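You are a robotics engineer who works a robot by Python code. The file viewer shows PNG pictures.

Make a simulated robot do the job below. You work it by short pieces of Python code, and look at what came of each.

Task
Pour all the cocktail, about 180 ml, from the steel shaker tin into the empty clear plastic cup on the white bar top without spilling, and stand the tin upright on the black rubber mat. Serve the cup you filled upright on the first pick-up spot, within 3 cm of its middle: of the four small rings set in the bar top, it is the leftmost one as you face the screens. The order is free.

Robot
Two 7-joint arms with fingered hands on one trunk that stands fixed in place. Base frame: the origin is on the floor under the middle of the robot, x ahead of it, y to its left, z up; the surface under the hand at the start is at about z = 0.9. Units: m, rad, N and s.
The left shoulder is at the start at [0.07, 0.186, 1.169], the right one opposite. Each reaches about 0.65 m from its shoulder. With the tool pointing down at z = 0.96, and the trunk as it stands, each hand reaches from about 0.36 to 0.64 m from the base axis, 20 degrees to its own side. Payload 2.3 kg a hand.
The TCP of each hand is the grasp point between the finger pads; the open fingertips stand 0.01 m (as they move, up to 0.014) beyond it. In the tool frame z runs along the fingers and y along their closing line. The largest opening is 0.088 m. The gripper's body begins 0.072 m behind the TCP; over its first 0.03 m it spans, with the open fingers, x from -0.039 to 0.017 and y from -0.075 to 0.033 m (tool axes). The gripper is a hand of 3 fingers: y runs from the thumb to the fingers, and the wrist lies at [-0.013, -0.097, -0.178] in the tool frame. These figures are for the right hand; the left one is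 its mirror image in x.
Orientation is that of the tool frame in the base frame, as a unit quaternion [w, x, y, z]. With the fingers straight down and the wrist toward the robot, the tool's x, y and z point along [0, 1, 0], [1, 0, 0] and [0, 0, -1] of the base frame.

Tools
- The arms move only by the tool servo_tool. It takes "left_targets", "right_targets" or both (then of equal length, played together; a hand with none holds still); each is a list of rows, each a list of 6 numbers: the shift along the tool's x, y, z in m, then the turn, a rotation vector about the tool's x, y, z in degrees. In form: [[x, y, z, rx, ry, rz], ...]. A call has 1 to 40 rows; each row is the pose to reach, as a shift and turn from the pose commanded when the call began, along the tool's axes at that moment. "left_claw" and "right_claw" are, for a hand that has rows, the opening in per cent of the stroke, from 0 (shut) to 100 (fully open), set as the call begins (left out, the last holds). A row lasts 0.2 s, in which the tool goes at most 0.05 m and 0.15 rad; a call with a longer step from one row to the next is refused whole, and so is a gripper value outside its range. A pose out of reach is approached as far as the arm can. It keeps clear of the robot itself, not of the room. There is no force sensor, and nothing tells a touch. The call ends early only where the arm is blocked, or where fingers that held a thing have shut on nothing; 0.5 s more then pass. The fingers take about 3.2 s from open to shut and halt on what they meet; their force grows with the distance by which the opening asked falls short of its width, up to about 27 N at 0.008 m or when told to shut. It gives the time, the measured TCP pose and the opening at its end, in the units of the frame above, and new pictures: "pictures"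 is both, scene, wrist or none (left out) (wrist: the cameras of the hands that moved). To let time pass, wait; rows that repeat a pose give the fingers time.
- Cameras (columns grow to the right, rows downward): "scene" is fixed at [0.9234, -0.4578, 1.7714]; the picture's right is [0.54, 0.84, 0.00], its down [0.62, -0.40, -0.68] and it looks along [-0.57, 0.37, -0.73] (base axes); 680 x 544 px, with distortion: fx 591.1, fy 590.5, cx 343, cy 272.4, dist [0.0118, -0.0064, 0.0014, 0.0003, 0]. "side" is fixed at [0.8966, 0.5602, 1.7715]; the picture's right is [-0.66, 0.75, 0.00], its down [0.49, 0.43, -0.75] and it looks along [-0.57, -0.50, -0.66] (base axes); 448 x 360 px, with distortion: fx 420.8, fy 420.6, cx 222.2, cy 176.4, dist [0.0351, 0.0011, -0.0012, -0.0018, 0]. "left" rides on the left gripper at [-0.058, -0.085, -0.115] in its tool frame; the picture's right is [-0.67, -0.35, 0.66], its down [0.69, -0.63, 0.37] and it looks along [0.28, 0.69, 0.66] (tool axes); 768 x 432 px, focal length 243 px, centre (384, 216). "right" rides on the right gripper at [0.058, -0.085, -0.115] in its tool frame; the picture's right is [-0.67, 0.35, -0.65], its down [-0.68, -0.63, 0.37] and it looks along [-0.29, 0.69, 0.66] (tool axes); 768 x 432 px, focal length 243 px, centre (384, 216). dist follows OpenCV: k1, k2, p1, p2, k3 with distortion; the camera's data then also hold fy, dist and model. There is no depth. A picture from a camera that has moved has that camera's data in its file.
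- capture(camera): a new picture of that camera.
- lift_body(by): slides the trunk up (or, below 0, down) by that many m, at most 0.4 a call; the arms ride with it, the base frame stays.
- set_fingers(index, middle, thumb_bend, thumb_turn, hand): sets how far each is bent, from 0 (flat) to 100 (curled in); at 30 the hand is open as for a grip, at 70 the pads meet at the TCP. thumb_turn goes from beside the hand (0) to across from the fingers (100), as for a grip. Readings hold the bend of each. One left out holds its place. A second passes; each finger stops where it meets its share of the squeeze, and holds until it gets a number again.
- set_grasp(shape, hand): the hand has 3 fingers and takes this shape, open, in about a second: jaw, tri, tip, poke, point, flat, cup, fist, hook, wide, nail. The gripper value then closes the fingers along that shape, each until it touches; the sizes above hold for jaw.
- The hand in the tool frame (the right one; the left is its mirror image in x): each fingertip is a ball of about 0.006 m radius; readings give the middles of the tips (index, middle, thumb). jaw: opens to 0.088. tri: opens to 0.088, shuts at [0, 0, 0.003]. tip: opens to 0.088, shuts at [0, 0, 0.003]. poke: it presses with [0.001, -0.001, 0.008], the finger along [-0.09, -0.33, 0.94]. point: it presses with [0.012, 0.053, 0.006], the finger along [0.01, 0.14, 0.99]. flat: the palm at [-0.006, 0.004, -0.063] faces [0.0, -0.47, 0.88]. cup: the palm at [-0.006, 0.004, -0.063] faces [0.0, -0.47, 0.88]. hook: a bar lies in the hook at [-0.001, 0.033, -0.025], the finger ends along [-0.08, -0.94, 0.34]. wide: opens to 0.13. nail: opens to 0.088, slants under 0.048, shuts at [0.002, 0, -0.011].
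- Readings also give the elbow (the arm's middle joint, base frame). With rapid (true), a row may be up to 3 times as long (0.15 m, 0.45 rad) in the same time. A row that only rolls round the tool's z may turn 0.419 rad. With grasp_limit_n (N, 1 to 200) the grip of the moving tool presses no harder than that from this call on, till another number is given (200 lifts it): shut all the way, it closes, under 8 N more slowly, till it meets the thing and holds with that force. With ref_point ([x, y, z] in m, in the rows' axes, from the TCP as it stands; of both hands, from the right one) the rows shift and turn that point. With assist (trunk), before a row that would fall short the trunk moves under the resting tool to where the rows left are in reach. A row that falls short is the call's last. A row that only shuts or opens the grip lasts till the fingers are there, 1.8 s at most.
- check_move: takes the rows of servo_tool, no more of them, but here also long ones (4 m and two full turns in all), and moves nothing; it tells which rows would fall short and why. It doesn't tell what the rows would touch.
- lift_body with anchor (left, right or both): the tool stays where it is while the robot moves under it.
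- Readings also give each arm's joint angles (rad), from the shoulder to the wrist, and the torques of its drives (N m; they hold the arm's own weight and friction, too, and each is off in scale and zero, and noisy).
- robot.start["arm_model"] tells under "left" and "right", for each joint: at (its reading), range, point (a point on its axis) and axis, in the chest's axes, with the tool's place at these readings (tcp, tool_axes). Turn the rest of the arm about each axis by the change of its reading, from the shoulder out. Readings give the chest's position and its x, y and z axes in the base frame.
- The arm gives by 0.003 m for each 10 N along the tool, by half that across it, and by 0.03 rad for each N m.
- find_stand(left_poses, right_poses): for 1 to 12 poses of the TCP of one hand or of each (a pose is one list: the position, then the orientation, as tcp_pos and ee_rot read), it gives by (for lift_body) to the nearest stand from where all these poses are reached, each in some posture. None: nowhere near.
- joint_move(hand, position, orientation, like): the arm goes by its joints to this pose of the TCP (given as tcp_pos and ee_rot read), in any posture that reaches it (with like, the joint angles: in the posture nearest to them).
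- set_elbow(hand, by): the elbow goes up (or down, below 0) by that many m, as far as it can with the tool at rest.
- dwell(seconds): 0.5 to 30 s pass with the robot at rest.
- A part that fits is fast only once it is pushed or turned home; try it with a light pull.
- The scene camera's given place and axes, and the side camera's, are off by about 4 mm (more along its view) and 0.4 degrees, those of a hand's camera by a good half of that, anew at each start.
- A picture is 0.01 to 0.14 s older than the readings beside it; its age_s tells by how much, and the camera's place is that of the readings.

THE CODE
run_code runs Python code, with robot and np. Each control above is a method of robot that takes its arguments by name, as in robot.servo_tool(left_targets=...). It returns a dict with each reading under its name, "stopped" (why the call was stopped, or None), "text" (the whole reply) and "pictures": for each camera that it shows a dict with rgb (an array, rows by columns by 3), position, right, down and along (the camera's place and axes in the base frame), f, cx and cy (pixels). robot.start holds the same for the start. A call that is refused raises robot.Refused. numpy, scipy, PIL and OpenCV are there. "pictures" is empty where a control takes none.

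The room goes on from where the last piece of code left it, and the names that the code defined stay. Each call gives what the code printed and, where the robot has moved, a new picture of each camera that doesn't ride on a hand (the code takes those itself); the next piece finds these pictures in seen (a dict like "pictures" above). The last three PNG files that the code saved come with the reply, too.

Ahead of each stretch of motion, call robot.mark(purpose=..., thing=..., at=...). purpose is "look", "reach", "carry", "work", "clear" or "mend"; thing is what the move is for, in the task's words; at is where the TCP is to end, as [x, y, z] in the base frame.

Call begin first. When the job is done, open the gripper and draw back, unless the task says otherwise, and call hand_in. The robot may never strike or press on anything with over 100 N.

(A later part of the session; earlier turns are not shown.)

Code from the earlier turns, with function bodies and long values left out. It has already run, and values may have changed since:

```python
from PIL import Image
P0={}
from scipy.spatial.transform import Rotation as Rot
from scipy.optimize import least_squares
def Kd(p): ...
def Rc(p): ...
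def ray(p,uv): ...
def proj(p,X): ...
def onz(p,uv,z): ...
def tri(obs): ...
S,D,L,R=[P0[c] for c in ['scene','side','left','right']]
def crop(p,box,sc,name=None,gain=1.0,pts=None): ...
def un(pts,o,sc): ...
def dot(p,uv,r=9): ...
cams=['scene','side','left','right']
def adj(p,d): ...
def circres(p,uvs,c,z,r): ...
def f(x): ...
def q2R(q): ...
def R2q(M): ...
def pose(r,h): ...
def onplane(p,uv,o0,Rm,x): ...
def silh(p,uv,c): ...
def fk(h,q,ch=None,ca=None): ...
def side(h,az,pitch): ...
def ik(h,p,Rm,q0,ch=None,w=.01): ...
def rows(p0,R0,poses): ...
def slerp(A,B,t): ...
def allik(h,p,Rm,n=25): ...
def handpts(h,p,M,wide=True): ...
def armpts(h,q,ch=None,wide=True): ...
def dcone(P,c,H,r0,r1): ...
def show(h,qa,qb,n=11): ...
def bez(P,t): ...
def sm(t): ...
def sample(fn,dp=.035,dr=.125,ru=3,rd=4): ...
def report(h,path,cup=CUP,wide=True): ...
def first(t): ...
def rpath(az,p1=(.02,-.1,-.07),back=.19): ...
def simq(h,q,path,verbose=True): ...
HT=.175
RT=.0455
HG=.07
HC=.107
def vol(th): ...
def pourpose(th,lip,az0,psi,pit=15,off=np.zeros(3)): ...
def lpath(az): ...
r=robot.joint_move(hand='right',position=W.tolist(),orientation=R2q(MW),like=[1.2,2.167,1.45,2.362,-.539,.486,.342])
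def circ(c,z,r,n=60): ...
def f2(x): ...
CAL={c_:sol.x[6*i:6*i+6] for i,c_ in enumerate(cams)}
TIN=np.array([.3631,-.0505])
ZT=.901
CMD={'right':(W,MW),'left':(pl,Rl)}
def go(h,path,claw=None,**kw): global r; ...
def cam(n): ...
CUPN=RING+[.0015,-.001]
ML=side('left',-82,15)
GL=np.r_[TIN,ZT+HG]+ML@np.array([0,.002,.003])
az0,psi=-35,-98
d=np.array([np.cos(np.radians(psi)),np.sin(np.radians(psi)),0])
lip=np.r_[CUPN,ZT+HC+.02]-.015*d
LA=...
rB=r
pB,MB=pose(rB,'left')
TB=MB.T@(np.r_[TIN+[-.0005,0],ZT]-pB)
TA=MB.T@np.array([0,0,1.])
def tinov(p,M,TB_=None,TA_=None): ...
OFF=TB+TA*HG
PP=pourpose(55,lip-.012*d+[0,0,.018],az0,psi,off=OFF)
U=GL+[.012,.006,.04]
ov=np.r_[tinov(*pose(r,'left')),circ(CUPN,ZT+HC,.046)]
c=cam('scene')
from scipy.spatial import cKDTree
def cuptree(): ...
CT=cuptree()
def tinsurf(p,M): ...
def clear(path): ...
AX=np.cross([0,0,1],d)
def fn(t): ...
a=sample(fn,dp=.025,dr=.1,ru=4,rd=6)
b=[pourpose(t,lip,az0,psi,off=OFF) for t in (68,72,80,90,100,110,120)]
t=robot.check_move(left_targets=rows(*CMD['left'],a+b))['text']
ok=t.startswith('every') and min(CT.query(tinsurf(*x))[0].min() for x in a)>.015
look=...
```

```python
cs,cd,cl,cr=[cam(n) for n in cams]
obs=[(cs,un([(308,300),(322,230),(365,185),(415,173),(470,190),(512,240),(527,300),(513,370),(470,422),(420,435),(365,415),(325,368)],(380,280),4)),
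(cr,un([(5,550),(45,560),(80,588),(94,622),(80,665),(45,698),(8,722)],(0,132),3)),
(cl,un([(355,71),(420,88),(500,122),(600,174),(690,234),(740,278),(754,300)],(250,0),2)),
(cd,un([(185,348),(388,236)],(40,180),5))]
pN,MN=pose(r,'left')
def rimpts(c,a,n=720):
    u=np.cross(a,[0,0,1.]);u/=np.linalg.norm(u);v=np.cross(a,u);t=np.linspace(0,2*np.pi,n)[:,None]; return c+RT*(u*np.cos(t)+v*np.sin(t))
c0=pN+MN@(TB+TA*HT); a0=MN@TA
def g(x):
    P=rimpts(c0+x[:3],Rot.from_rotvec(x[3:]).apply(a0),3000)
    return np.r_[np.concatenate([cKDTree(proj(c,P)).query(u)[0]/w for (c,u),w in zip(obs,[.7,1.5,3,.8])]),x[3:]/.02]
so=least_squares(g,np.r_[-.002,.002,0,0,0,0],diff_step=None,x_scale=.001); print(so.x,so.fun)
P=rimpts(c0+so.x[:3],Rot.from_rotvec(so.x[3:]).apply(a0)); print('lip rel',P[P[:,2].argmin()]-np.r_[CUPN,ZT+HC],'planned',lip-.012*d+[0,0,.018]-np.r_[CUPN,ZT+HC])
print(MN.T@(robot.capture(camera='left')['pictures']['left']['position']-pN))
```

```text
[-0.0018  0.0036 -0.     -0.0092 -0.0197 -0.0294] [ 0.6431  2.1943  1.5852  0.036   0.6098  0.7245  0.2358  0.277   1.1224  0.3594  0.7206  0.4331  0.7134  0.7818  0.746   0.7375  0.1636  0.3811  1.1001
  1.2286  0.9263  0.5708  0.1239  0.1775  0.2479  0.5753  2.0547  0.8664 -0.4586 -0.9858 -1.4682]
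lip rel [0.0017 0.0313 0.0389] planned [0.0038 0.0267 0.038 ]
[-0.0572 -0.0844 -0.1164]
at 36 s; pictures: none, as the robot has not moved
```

```python
ths=[56.5,59.5,62.8,65.7,67.8,69.1,69.9,70.5]
for dd in [.47]*14+[.55,.57,.6,.63,.67,.72,.78,.85,.95,1.1,1.3,1.8,2.5,3.6,4.6,5,4.3,2.4]: ths.append(ths[-1]+dd)
COR=np.array([.002,-.004,0])
def ppose(th):
    back=np.interp(th,[55,67,86,110],[.027,.015,.015,.009]); up=np.interp(th,[55,67,72,80,90,110],[.038,.026,.022,.018,.016,.016])
    return pourpose(th,np.r_[CUPN,ZT+HC+up]-back*d+COR*np.interp(th,[55,65],[0,1]),az0,psi,off=OFF)
a=[ppose(t) for t in ths]; print(len(a),ths[-1]); clear(a[::4]+a[-1:])
t=robot.check_move(left_targets=rows(*CMD['left'],a))['text']; print(t)
if t.startswith('every') and min(CT.query(tinsurf(*x))[0].min() for x in a)>.008:
    robot.mark(purpose='work',thing='pour the cocktail from the steel shaker tin into the clear plastic cup',at=a[-1][0].tolist())
    go('left',a); look()
```

```text
40 109.99999999999994
[0.6479 0.0529 1.024 ] tilt 56.6 lip [0.0064 0.0243 0.0364] tin-cup 0.020 tin-tab 0.059 hand-cup 0.063 hand-tab 0.080
[0.6484 0.0409 1.0356] tilt 67.9 lip [0.0067 0.0105 0.0253] tin-cup 0.012 tin-tab 0.080 hand-cup 0.057 hand-tab 0.088
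[0.6484 0.0406 1.0394] tilt 71.0 lip [0.0067 0.0105 0.0228] tin-cup 0.012 tin-tab 0.087 hand-cup 0.058 hand-tab 0.091
[0.6483 0.0403 1.0419] tilt 72.9 lip [0.0067 0.0105 0.0215] tin-cup 0.012 tin-tab 0.091 hand-cup 0.059 hand-tab 0.093
[0.6483 0.0398 1.0448] tilt 74.8 lip [0.0067 0.0105 0.0206] tin-cup 0.012 tin-tab 0.096 hand-cup 0.060 hand-tab 0.095
[0.6482 0.0392 1.0476] tilt 76.7 lip [0.0067 0.0105 0.0196] tin-cup 0.013 tin-tab 0.100 hand-cup 0.060 hand-tab 0.098
[0.6481 0.0384 1.0508] tilt 78.9 lip [0.0067 0.0105 0.0185] tin-cup 0.013 tin-tab 0.106 hand-cup 0.061 hand-tab 0.100
[0.6479 0.0371 1.0554] tilt 81.7 lip [0.0067 0.0105 0.0176] tin-cup 0.014 tin-tab 0.114 hand-cup 0.062 hand-tab 0.105
[0.6476 0.0347 1.0626] tilt 85.9 lip [0.0067 0.0105 0.0168] tin-cup 0.016 tin-tab 0.124 hand-cup 0.064 hand-tab 0.111
[0.6456 0.0209 1.0845] tilt 98.4 lip [0.0015 0.0082 0.016 ] tin-cup 0.023 tin-tab 0.123 hand-cup 0.066 hand-tab 0.114
[0.6432 0.0039 1.1032] tilt 110.1 lip [0.0011 0.0053 0.016 ] tin-cup 0.029 tin-tab 0.123 hand-cup 0.070 hand-tab 0.116
every row is in reach
left fingertips at the last pose, as now bent (base frame): [[0.66, -0.012, 1.133], [0.66, 0.0, 1.138], [0.627, 0.021, 1.067]]
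stopped None t 43.9 tcp [0.643  0.0034 1.104 ] err [-0.0002 -0.0005  0.0008] roterr [ 0.0234  0.1271 -0.0198]
{'left_ee_rot': [0.225, 0.629, 0.516, 0.535], 'left_gripper_width': 0.0772, 'left_shape': 'wide', 'left_bend': [42.0, 42.0, 34.0, 98.0], 'left_fingertips': [[-0.0053, 0.0373, 0.0022], [0.0093, 0.0369, 0.0043], [-0.0002, -0.0443, 0.0037]], 'left_joint angles': [1.539, -0.035, 1.183, 0.942, -0.281, 1.096, -1.508], 'left_joint torques': [8.77, 0.01, 2.75, -0.68, -0.66, 0.56, 0.04], 'left_elbow': [0.298, 0.1585, 1.1548], "left joints allow a turn about the tool's z of": [1.222, -0.349], 'chest position': [0.007, -0.0039, 1.169]} ["left joints allow a turn about the tool's z of: [1.222, -0.349]"]
at 45 s; pictures: scene, side, a.png, b.png, c.png
```

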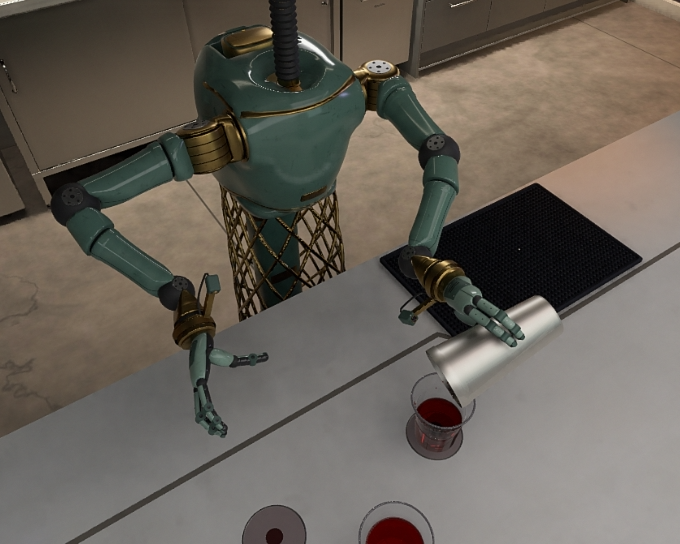

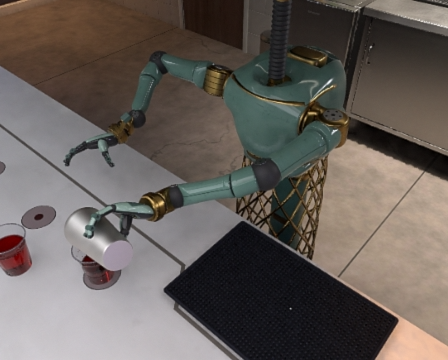

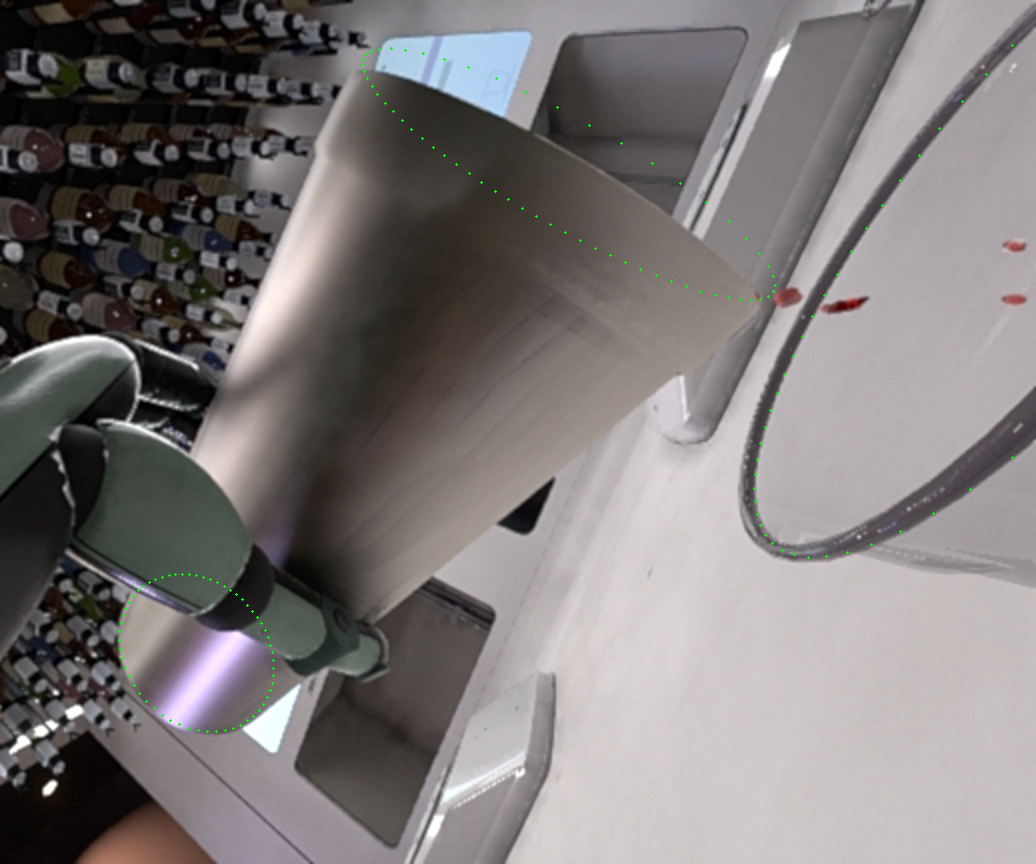

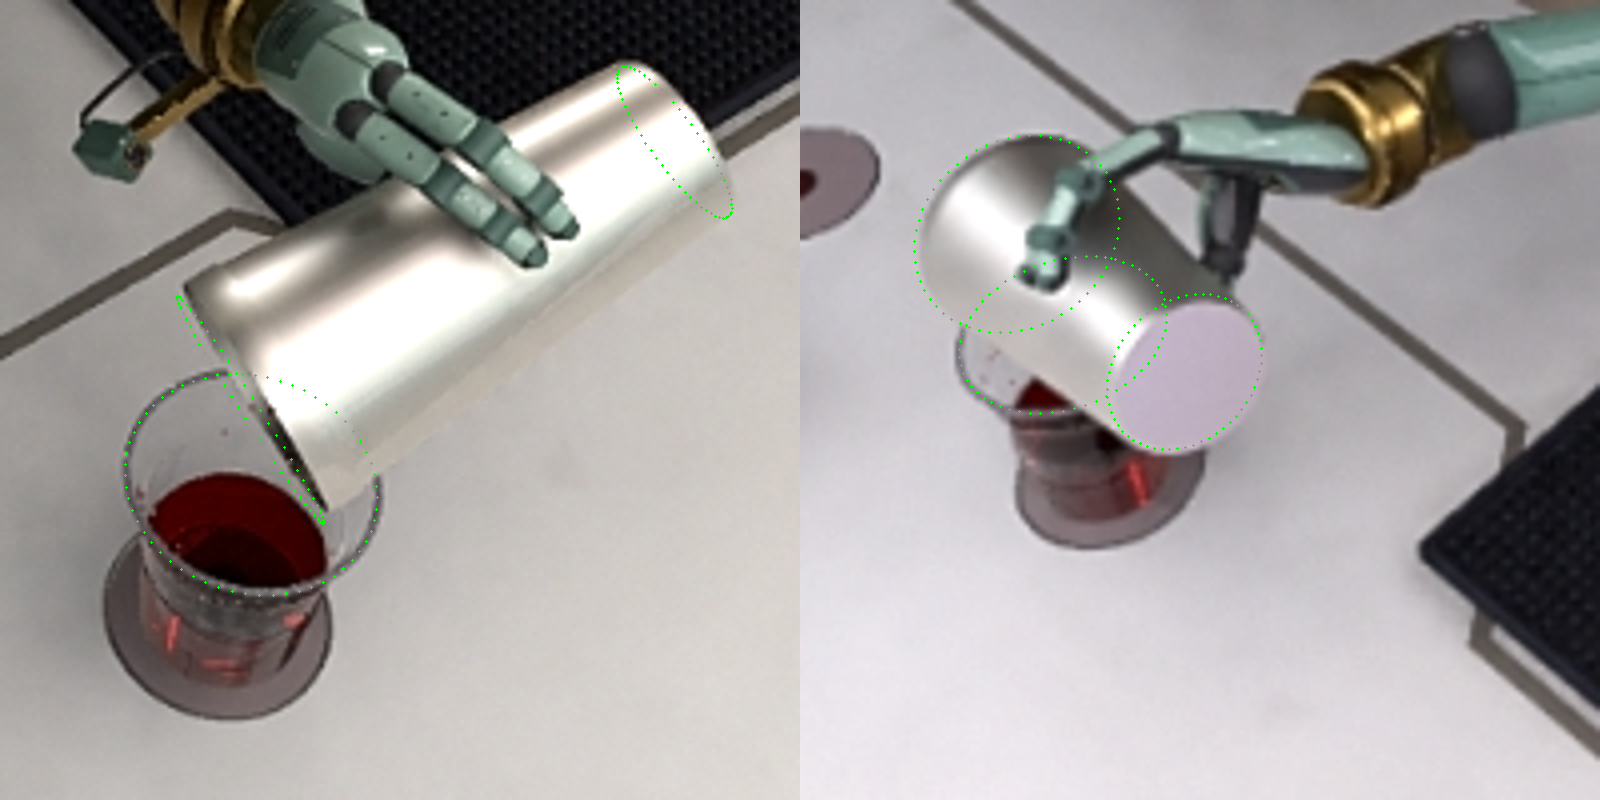

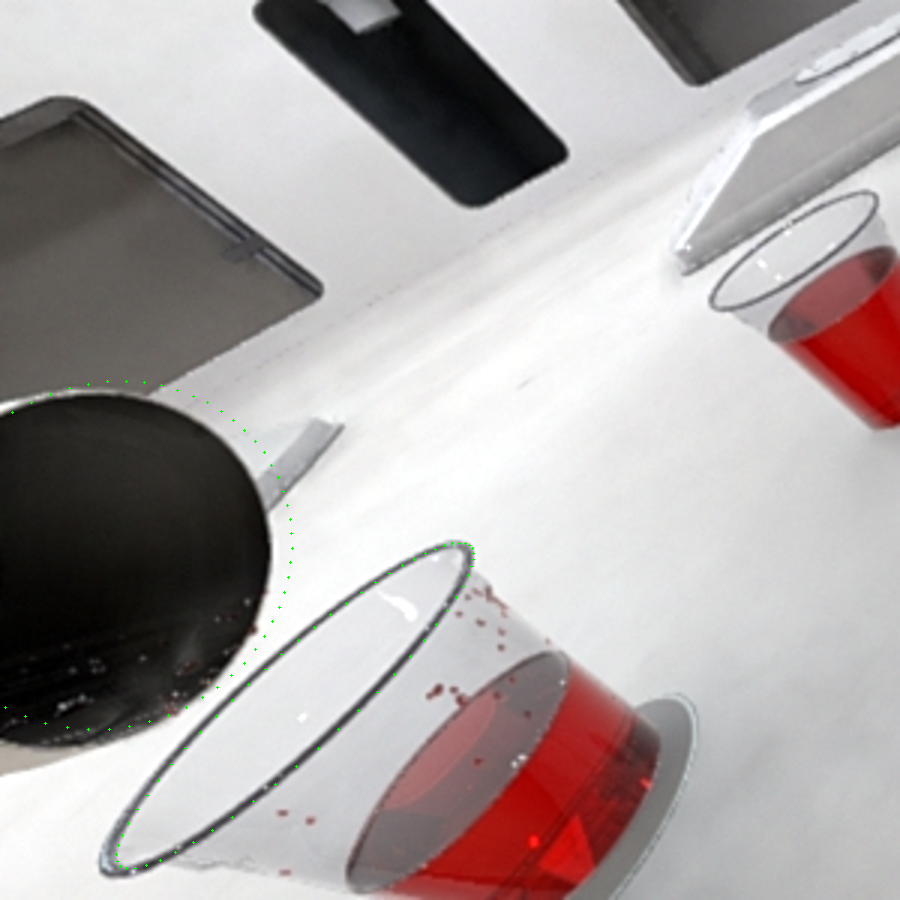

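```python
a=[ppose(t) for t in (111.5,114.5,118,120.7,122)]
t=robot.check_move(left_targets=rows(*CMD['left'],a))['text']; print(t)
if t.startswith('every'):
    robot.mark(purpose='work',thing='drain the last of the cocktail into the clear plastic cup',at=a[-1][0].tolist())
    go('left',a)
r=robot.dwell(seconds=3)
look()
_=crop(cam('right'),(0,220,250,432),5,'c.png',2.2)
```

```text
every row is in reach
left fingertips at the last pose, as now bent (base frame): [[0.657, -0.037, 1.144], [0.656, -0.025, 1.153], [0.626, 0.01, 1.086]]
stopped None t 48.0 tcp [ 0.6403 -0.0145  1.1201] err [-0.0004 -0.0002  0.0011] roterr [-0.1802 -0.1802  0.1244]
{'left_ee_rot': [0.168, 0.639, 0.456, 0.596], 'left_gripper_width': 0.0772, 'left_shape': 'wide', 'left_bend': [42.0, 42.0, 34.0, 98.0], 'left_fingertips': [[-0.0053, 0.0373, 0.0022], [0.0093, 0.0369, 0.0043], [-0.0002, -0.0443, 0.0037]], 'left_joint angles': [1.581, -0.11, 1.122, 0.88, -0.253, 1.061, -1.667], 'left_joint torques': [8.08, -0.06, 2.68, -1.2, -0.64, 0.55, 0.06], 'left_elbow': [0.2958, 0.1403, 1.1626], "left joints allow a turn about the tool's z of": [1.047, -0.349], 'chest position': [0.007, -0.004, 1.169]} ["left joints allow a turn about the tool's z of: [1.047, -0.349]"]
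at 51 s; pictures: scene, side, a.png, b.png, c.png
```

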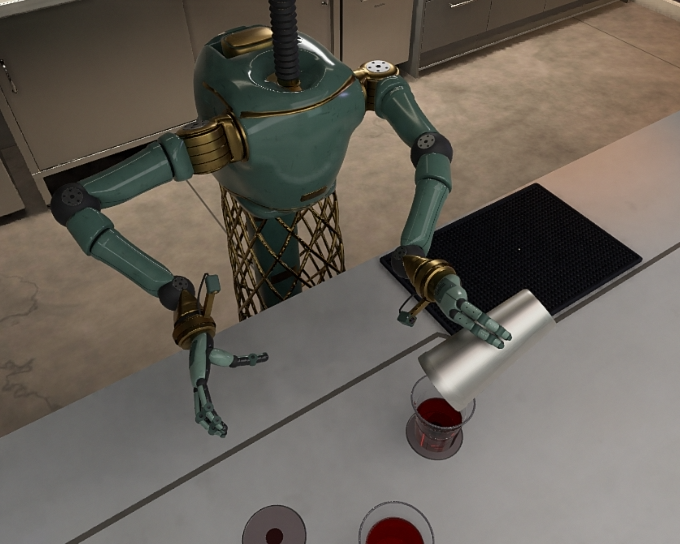

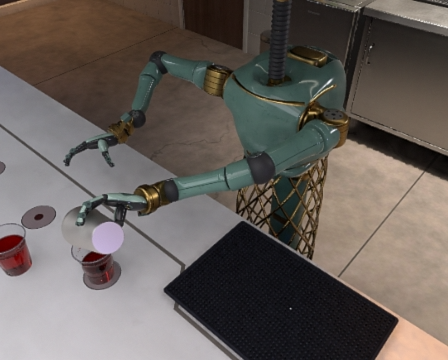

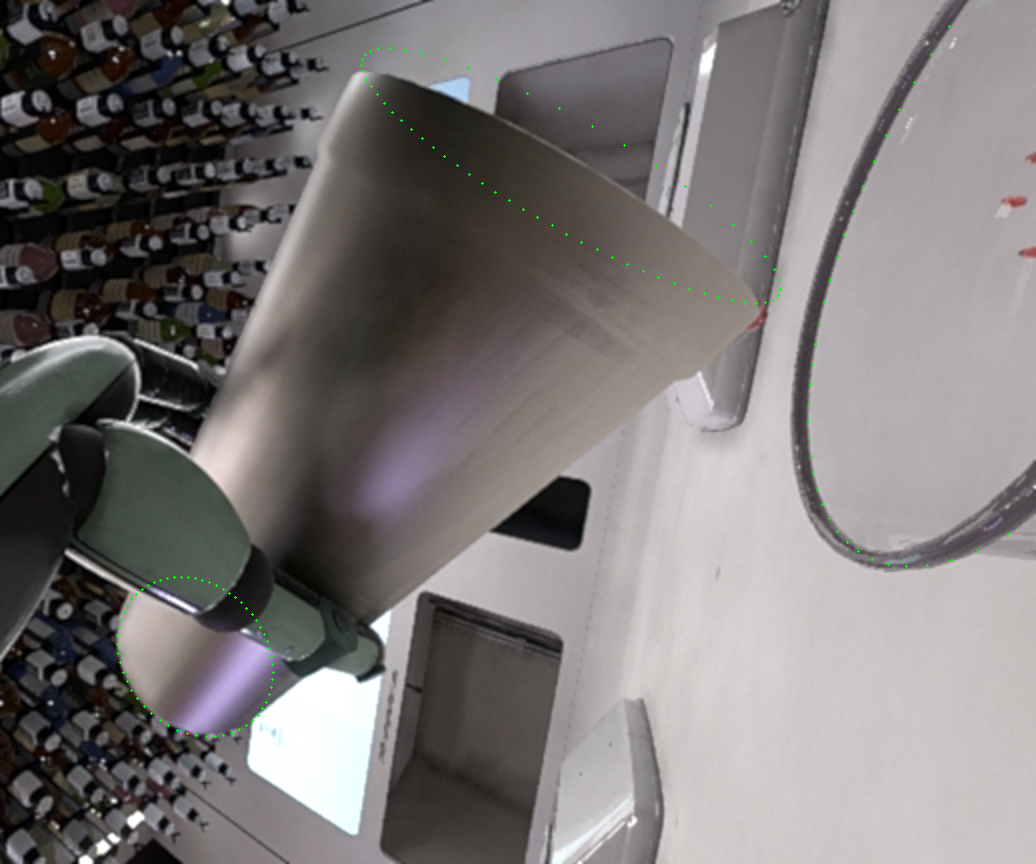

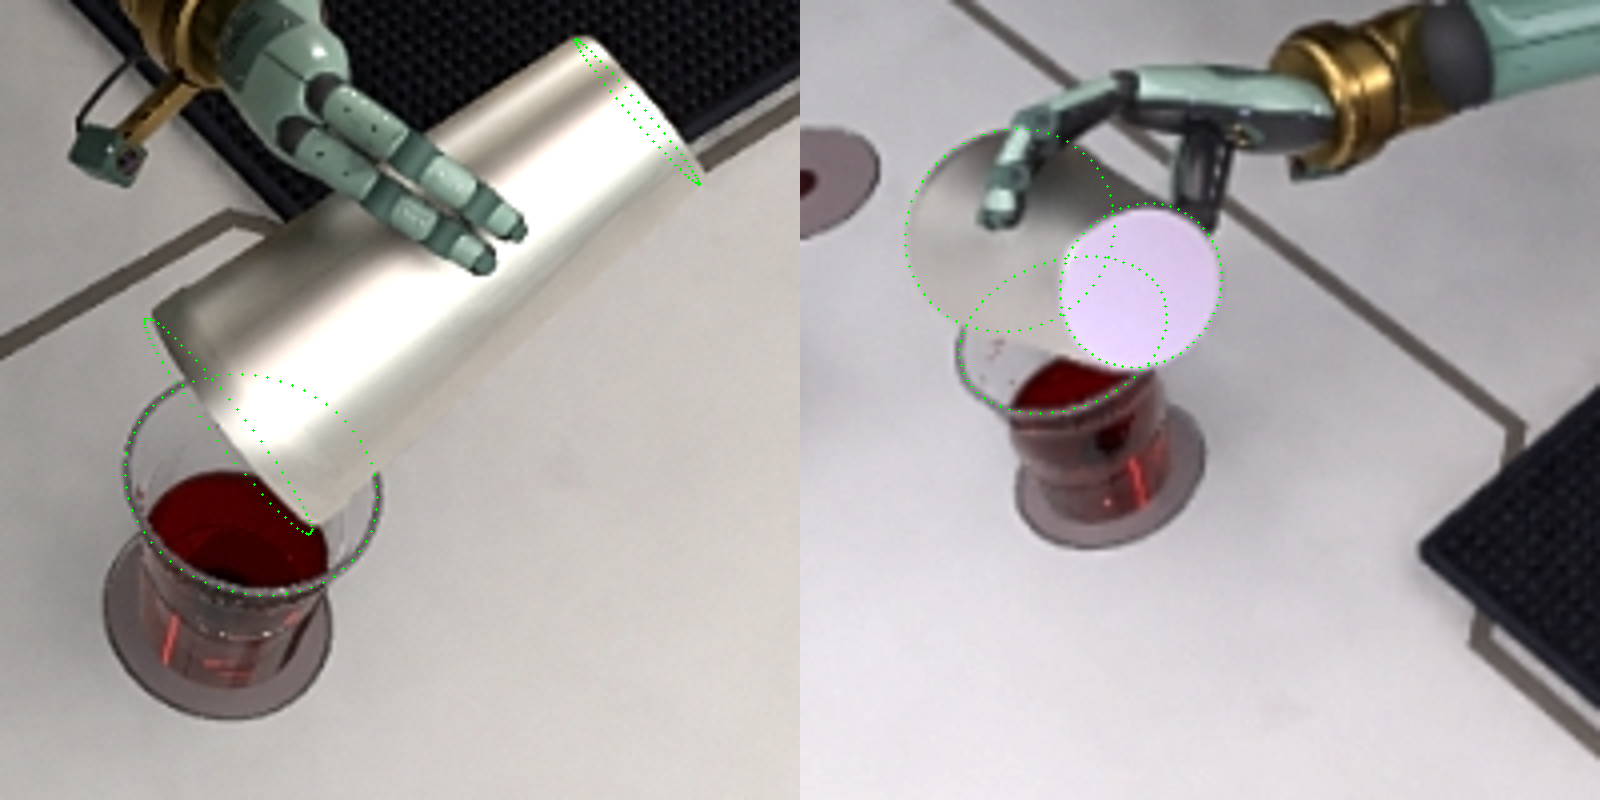

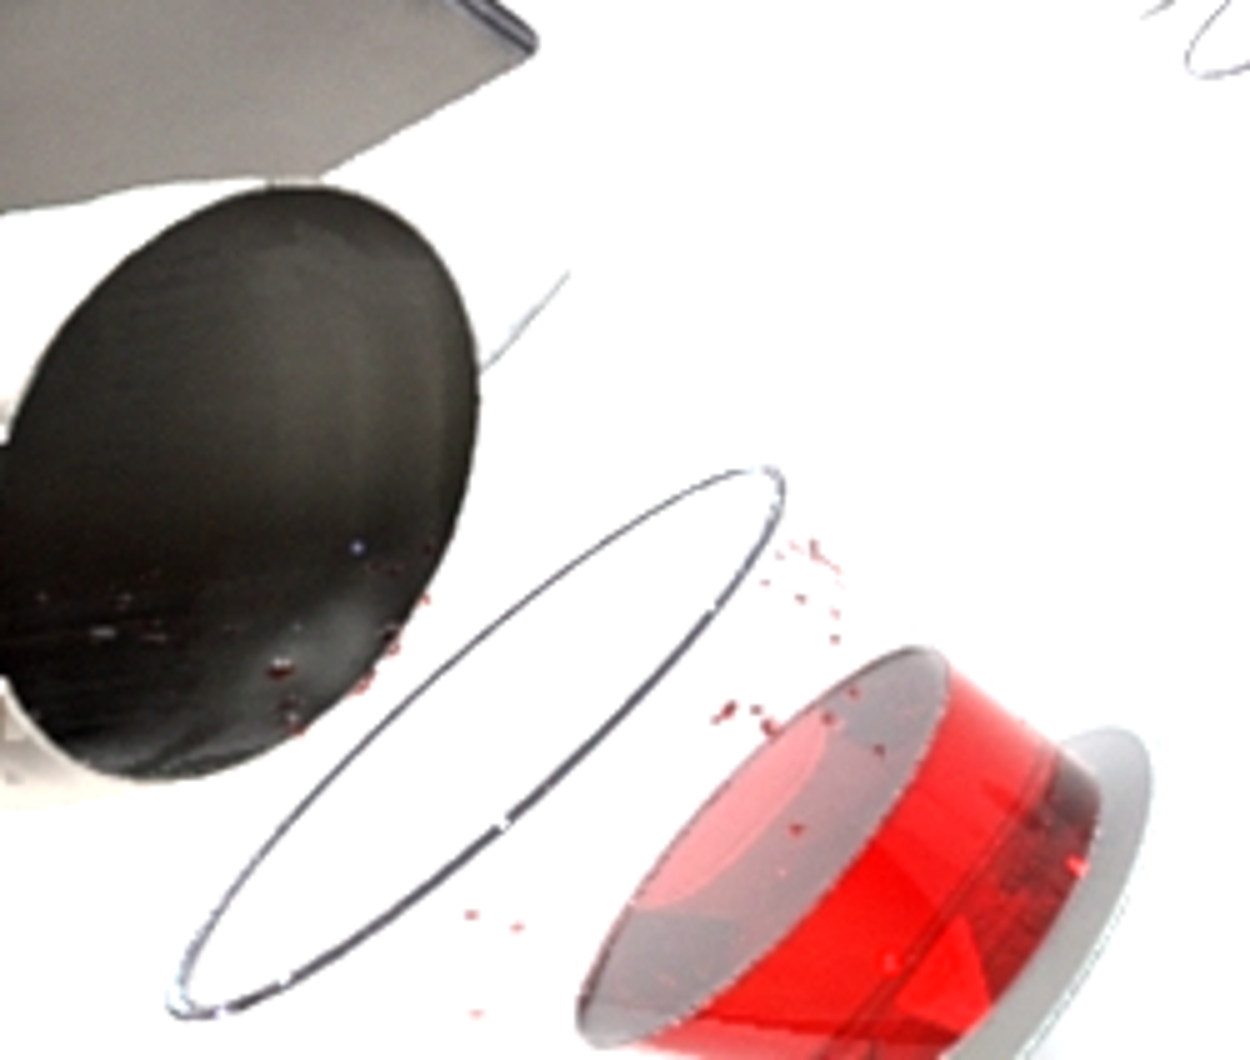

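```python
C0={c:adj(P0[c],CAL[c]) for c in cams}
def speck(p,uv):
    u,v=uv; a=p['rgb'][v-4:v+5,u-4:u+5].astype(float).mean(2); w=np.clip(a-a.max()*.45,0,None); yy,xx=np.mgrid[-4:5,-4:5]; return (u+(w*xx).sum()/w.sum(),v+(w*yy).sum()/w.sum())
print(tri([(C0['scene'],speck(S,(519,249))),(C0['side'],speck(D,(290,308))),(C0['left'],speck(L,(414,386)))]))
crop(LA,(170,125,250,205),12,'a.png',2.5); crop(C0['right'],(105,65,175,135),12,'b.png',2.2)
c=cam('right')
for h in [.045,.05,.055,.06]:
    uv=un([(580,1020),(640,890),(730,770),(830,685),(915,648),(948,685),(900,790),(800,915),(690,1015),(610,1048)],(0,220),5)
    X=np.array([onz(c,u,ZT+h) for u in uv])[:,:2]; A=np.c_[2*X,np.ones(len(X))]; w=np.linalg.lstsq(A,(X**2).sum(1),rcond=None)[0]; print(h,w[:2]-CUPN,np.sqrt(w[2]+w[0]**2+w[1]**2))
_=crop(C0['scene'],(450,320,510,370),14,'c.png',2.0)
```

```text
(array([0.4035, 0.3236, 0.9112]), [array([0.3, 0.2]), array([-0.1, -0.2]), array([0.1, 0.4])])
0.045 [0.0127 0.0117] 0.03723982703492318
0.05 [0.0042 0.0049] 0.0361335700797454
0.055 [-0.0044 -0.0019] 0.03502731312456468
0.06 [-0.0129 -0.0087] 0.03392105616938501
at 51 s; pictures: a.png, b.png, c.png
```

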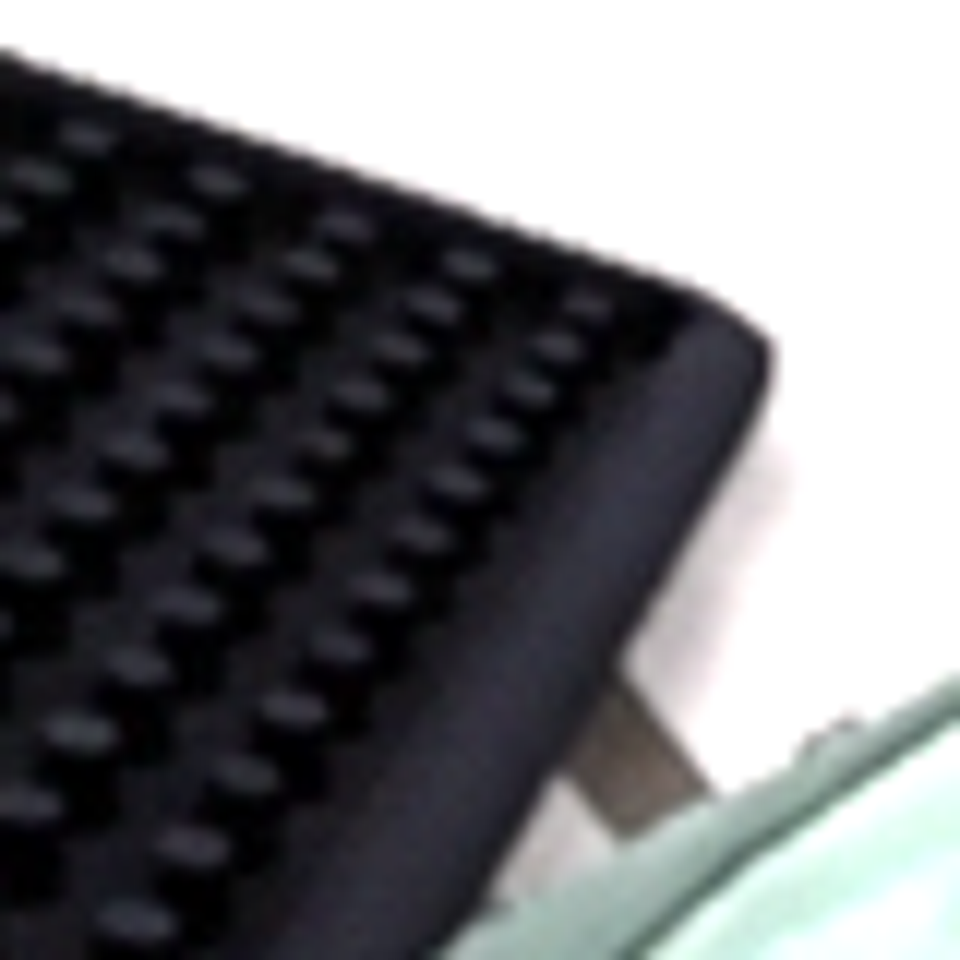

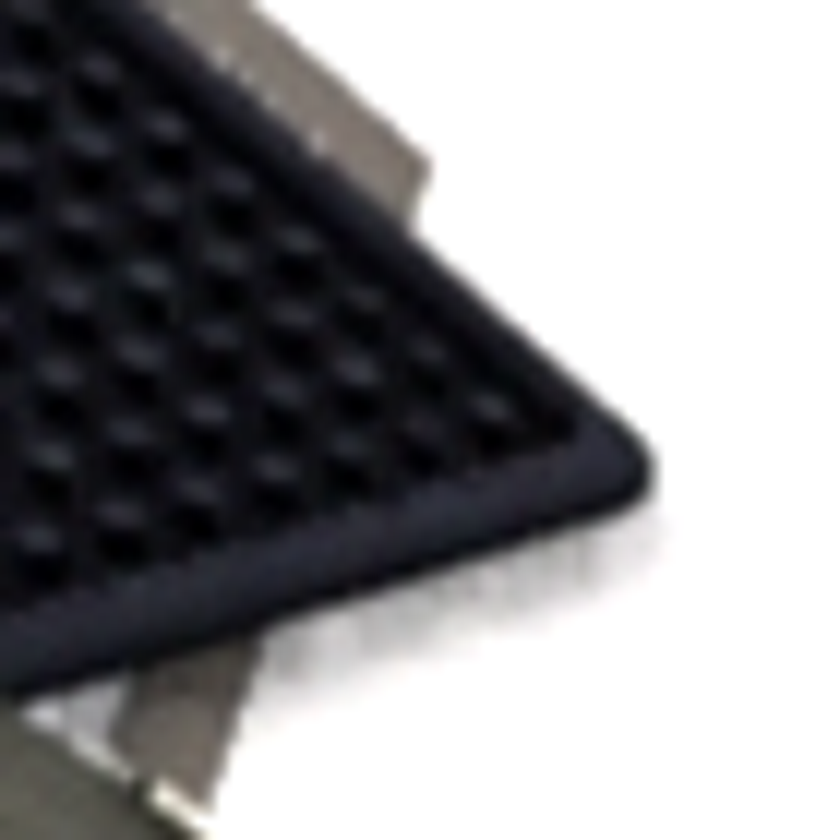

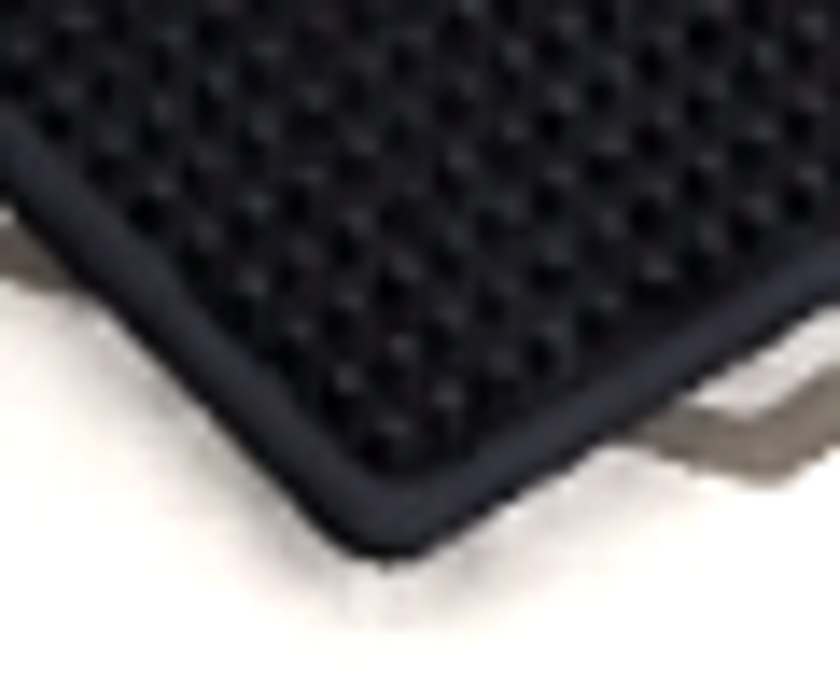

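```python
print(tri([(LA,un((588,303),(170,125),12)),(C0['right'],un((490,405),(105,65),12)),(C0['scene'],un((393,433),(450,320),14))]))
MAT=np.array([.46,.20]); MM=side('left',-45,15); GM=np.r_[MAT,GL[2]+.010]
A1=pourpose(65,np.r_[CUPN,ZT+HC+.042]-.02*d+COR,az0,psi,off=OFF)
l0=np.r_[CUPN,ZT+HC+.016]-.009*d+COR; l1=np.r_[CUPN,ZT+HC+.042]-.02*d+COR
def fn(t):
    if t<.35:
        k=t/.35; return pourpose(122+(65-122)*k,l0+(l1-l0)*k**1.6,az0,psi,off=OFF)
    k=(t-.35)/.65
    return bez([A1[0],A1[0]+[0,.05,-.02],GM+[.06,-.01,.06],GM+[0,0,.055],GM+[0,0,.007]],k), Rot.from_rotvec(AX*np.radians(65)*max(1-k/.6,0)**1.5).as_matrix()@side('left',az0+(-45-az0)*sm(k/.8),15)
a=sample(fn,dp=.028,dr=.125,ru=3,rd=5); clear(a[::2]+a[-1:])
PE=GM-.10*MM[:,2]+[0,.02,.0]
t=robot.check_move(left_targets=rows(*CMD['left'],a+[(GM,MM),(GM-.06*MM[:,2],MM),(PE,MM)]))['text']; print(len(a),t)
if t.startswith('every') and min(CT.query(tinsurf(*x))[0].min() for x in a)>.015:
    robot.mark(purpose='carry',thing='steel shaker tin to the black rubber mat',at=GM.tolist())
    go('left',a)
    ov=np.r_[tinov(*pose(r,'left'))]
    c=cam('left'); LC=c; _=crop(c,(0,0,768,432),2,'a.png',1.4,proj(c,ov))
    c=cam('scene'); _=crop(c,(430,180,590,330),6,'b.png',1.5,proj(c,ov))
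    c=cam('side'); _=crop(c,(170,210,290,320),8,'c.png',1.4,proj(c,ov))
```

```text
(array([0.547 , 0.0791, 0.9116]), [array([-0.2, -0.6]), array([-0.1,  0.4]), array([0.1, 0.1])])
[ 0.641  -0.012   1.1174] tilt 120.7 lip [0.0011 0.0053 0.016 ] tin-cup 0.028 tin-tab 0.123 hand-cup 0.070 hand-tab 0.118
[0.6432 0.0035 1.1064] tilt 110.9 lip [0.0012 0.0061 0.0179] tin-cup 0.030 tin-tab 0.125 hand-cup 0.071 hand-tab 0.118
[0.6458 0.0224 1.0891] tilt 97.0 lip [0.0015 0.0082 0.0229] tin-cup 0.029 tin-tab 0.130 hand-cup 0.069 hand-tab 0.120
[0.6478 0.0363 1.0706] tilt 83.1 lip [0.0067 0.0105 0.0301] tin-cup 0.027 tin-tab 0.130 hand-cup 0.065 hand-tab 0.120
[0.6489 0.0446 1.0519] tilt 69.1 lip [0.0072 0.0143 0.039 ] tin-cup 0.027 tin-tab 0.097 hand-cup 0.061 hand-tab 0.104
[0.6463 0.0592 1.0423] tilt 55.2 lip [0.0047 0.0311 0.0574] tin-cup 0.041 tin-tab 0.076 hand-cup 0.067 hand-tab 0.099
[0.633  0.0819 1.0382] tilt 41.3 lip [-0.008   0.0627  0.0798] tin-cup 0.067 tin-tab 0.065 hand-cup 0.084 hand-tab 0.103
[0.609  0.1083 1.0358] tilt 27.5 lip [-0.0311  0.104   0.1009] tin-cup 0.102 tin-tab 0.059 hand-cup 0.112 hand-tab 0.109
[0.5741 0.1379 1.0343] tilt 13.7 lip [-0.065   0.1537  0.1186] tin-cup 0.144 tin-tab 0.059 hand-cup 0.152 hand-tab 0.117
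[0.5293 0.1682 1.0316] tilt 1.9 lip [-0.1045  0.2039  0.1281] tin-cup 0.188 tin-tab 0.061 hand-cup 0.202 hand-tab 0.112
[0.4839 0.1917 1.0215] tilt 0.1 lip [-0.1119  0.244   0.1195] tin-cup 0.228 tin-tab 0.052 hand-cup 0.248 hand-tab 0.101
[0.4616 0.1996 0.999 ] tilt 0.1 lip [-0.1342  0.2518  0.097 ] tin-cup 0.243 tin-tab 0.029 hand-cup 0.268 hand-tab 0.079
[0.46   0.2    0.9872] tilt 0.1 lip [-0.1359  0.2522  0.0852] tin-cup 0.244 tin-tab 0.017 hand-cup 0.270 hand-tab 0.067
[0.46   0.2    0.9872] tilt 0.1 lip [-0.1359  0.2522  0.0852] tin-cup 0.244 tin-tab 0.017 hand-cup 0.270 hand-tab 0.067
25 every row is in reach
left fingertips at the last pose, as now bent (base frame): [[0.42, 0.311, 1.01], [0.418, 0.313, 0.997], [0.362, 0.255, 1.005]]
stopped None t 57.2 tcp [0.4597 0.2    0.9879] err [-0.0003  0.      0.0007] roterr [-0.1103  0.09   -0.0262]
{'left_ee_rot': [0.562, 0.303, 0.733, -0.234], 'left_gripper_width': 0.0772, 'left_shape': 'wide', 'left_bend': [42.0, 41.0, 34.0, 98.0], 'left_fingertips': [[-0.0053, 0.0373, 0.0022], [0.0093, 0.0369, 0.0043], [0.0004, -0.0434, 0.0027]], 'left_joint angles': [0.812, 1.286, 1.696, 2.142, -0.606, 0.803, 0.173], 'left_joint torques': [4.36, 2.32, 3.72, 1.3, -0.61, 0.37, 0.0], 'left_elbow': [0.1362, 0.3993, 1.1136], "left joints allow a turn about the tool's z of": [5.411, -4.014], 'chest position': [0.0048, -0.0007, 1.1694]} ["left joints allow a turn about the tool's z of: [5.411, -4.014]"]
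at 57 s; pictures: scene, side, a.png, b.png, c.png
```

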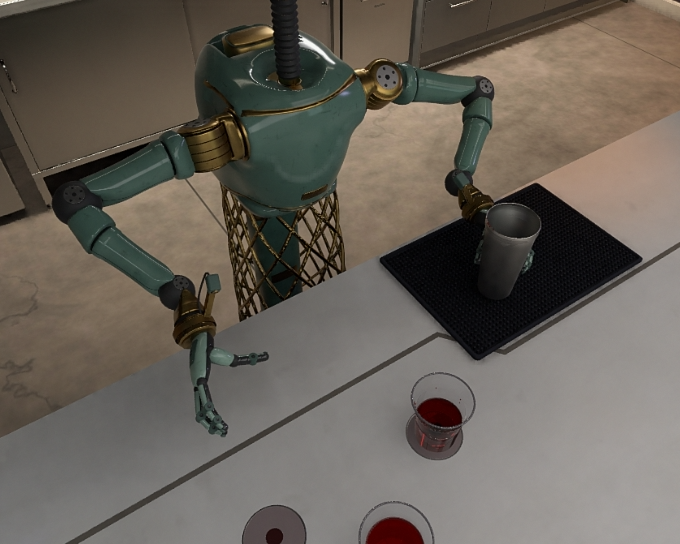

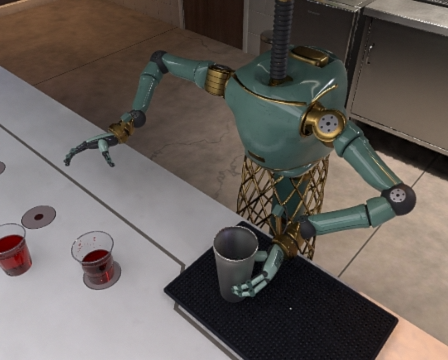

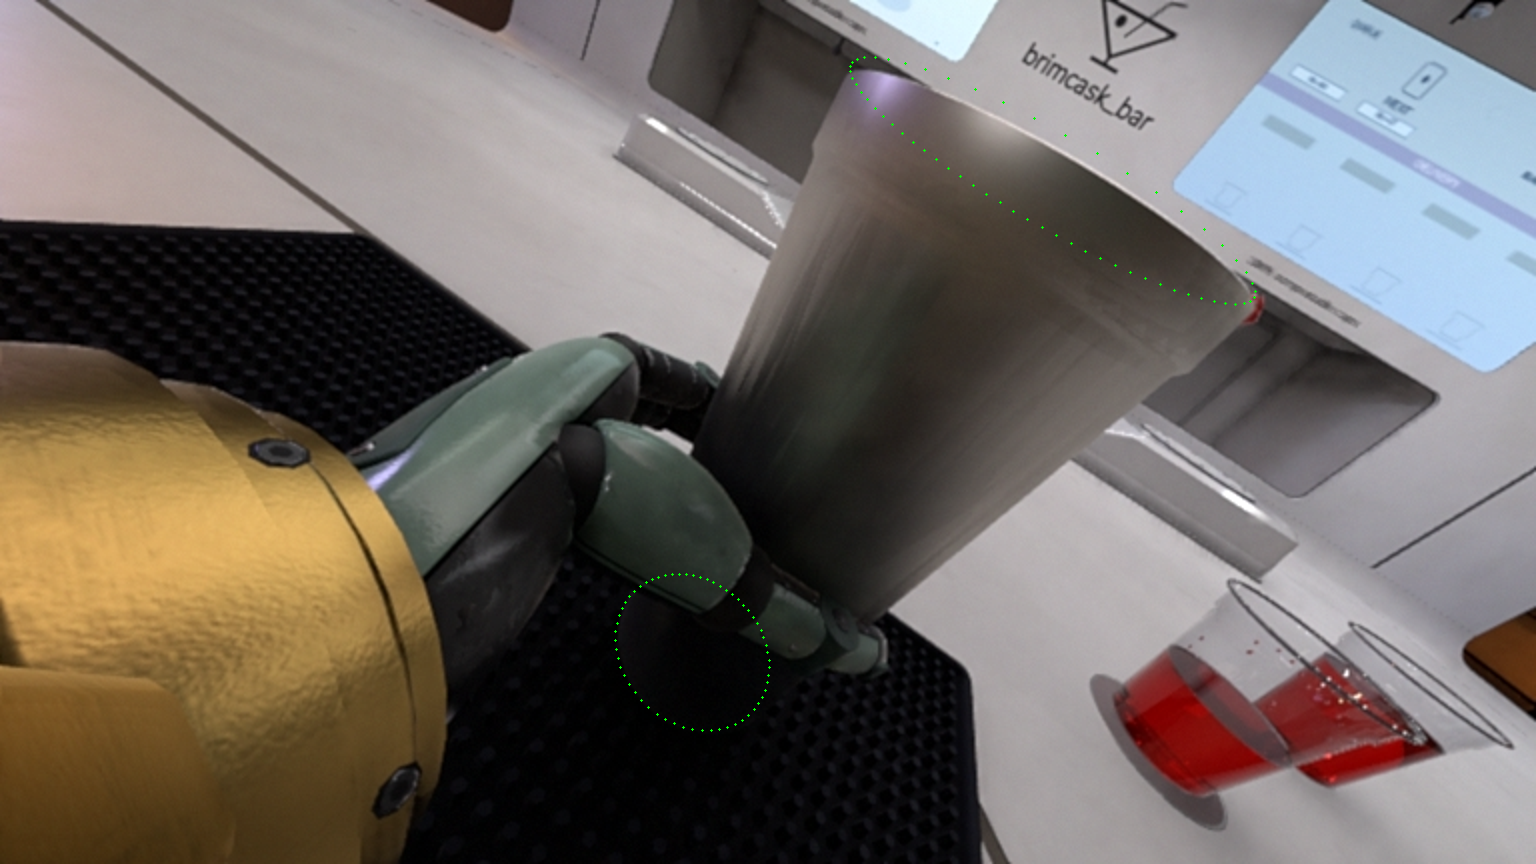

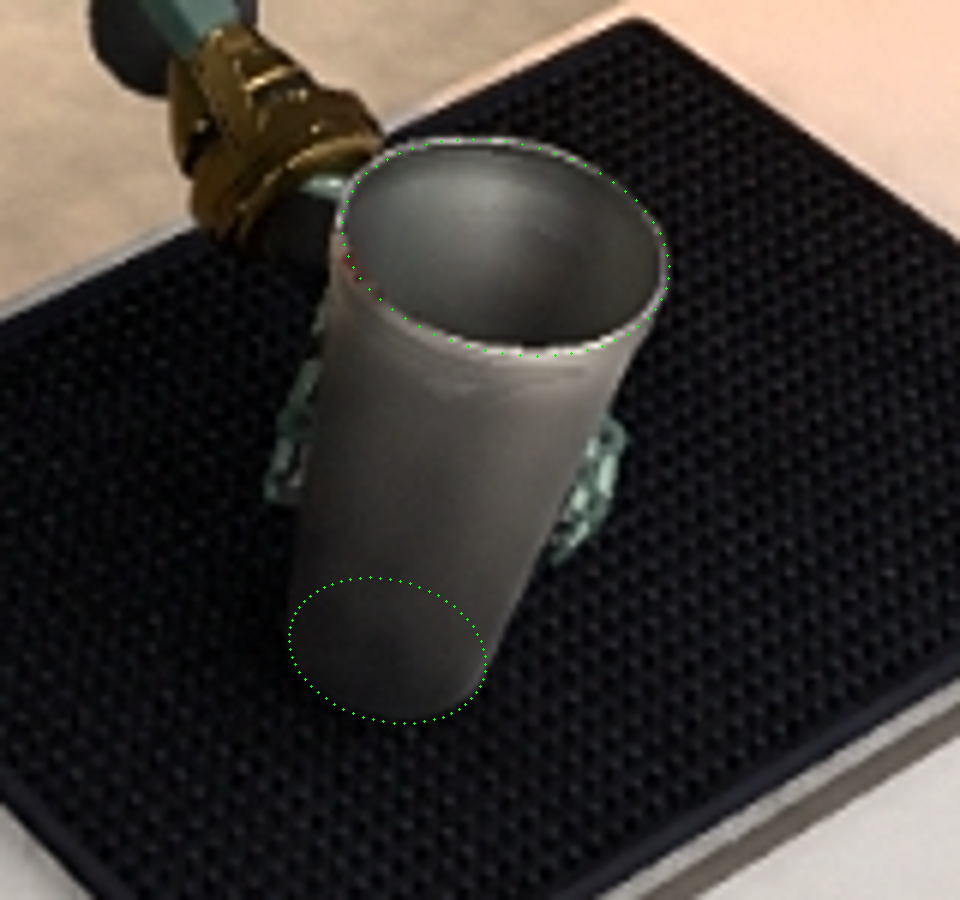

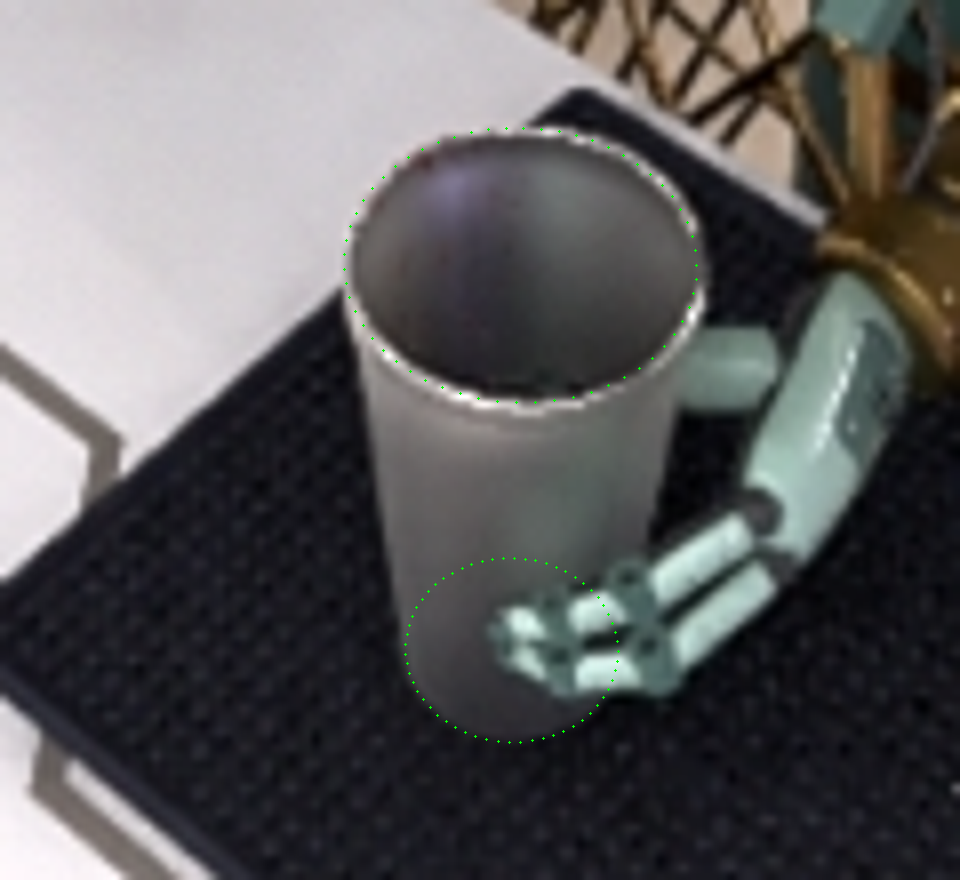

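```python
p0,_=CMD['left']; Pd=p0+[0,0,-.0075]
go('left',[(p0+(Pd-p0)*k,MM) for k in (.45,.82,1)])
ov=np.r_[tinov(*pose(r,'left'))]
c=cam('left'); _=crop(c,(250,0,680,432),2,'a.png',2.2,proj(c,ov))
c=cam('scene'); _=crop(c,(430,180,590,330),6,'b.png',2,proj(c,ov))
```

```text
stopped None t 58.2 tcp [0.4594 0.1989 0.9808] err [-0.0006 -0.0011  0.0011] roterr [-0.1103  0.09   -0.0262]
{'left_ee_rot': [0.562, 0.303, 0.733, -0.234], 'left_gripper_width': 0.0772, 'left_shape': 'wide', 'left_bend': [42.0, 41.0, 34.0, 98.0], 'left_fingertips': [[-0.0053, 0.0373, 0.0022], [0.0093, 0.0369, 0.0043], [0.0004, -0.0434, 0.0027]], 'left_joint angles': [0.796, 1.271, 1.688, 2.117, -0.642, 0.805, 0.199], 'left_joint torques': [3.75, 2.32, 3.42, 1.24, -0.43, 0.32, -0.02], 'left_elbow': [0.1325, 0.3998, 1.109], "left joints allow a turn about the tool's z of": [5.411, -4.014], 'chest position': [0.0046, -0.0008, 1.1694]} ["left joints allow a turn about the tool's z of: [5.411, -4.014]"]
at 58 s; pictures: scene, side, a.png, b.png
```

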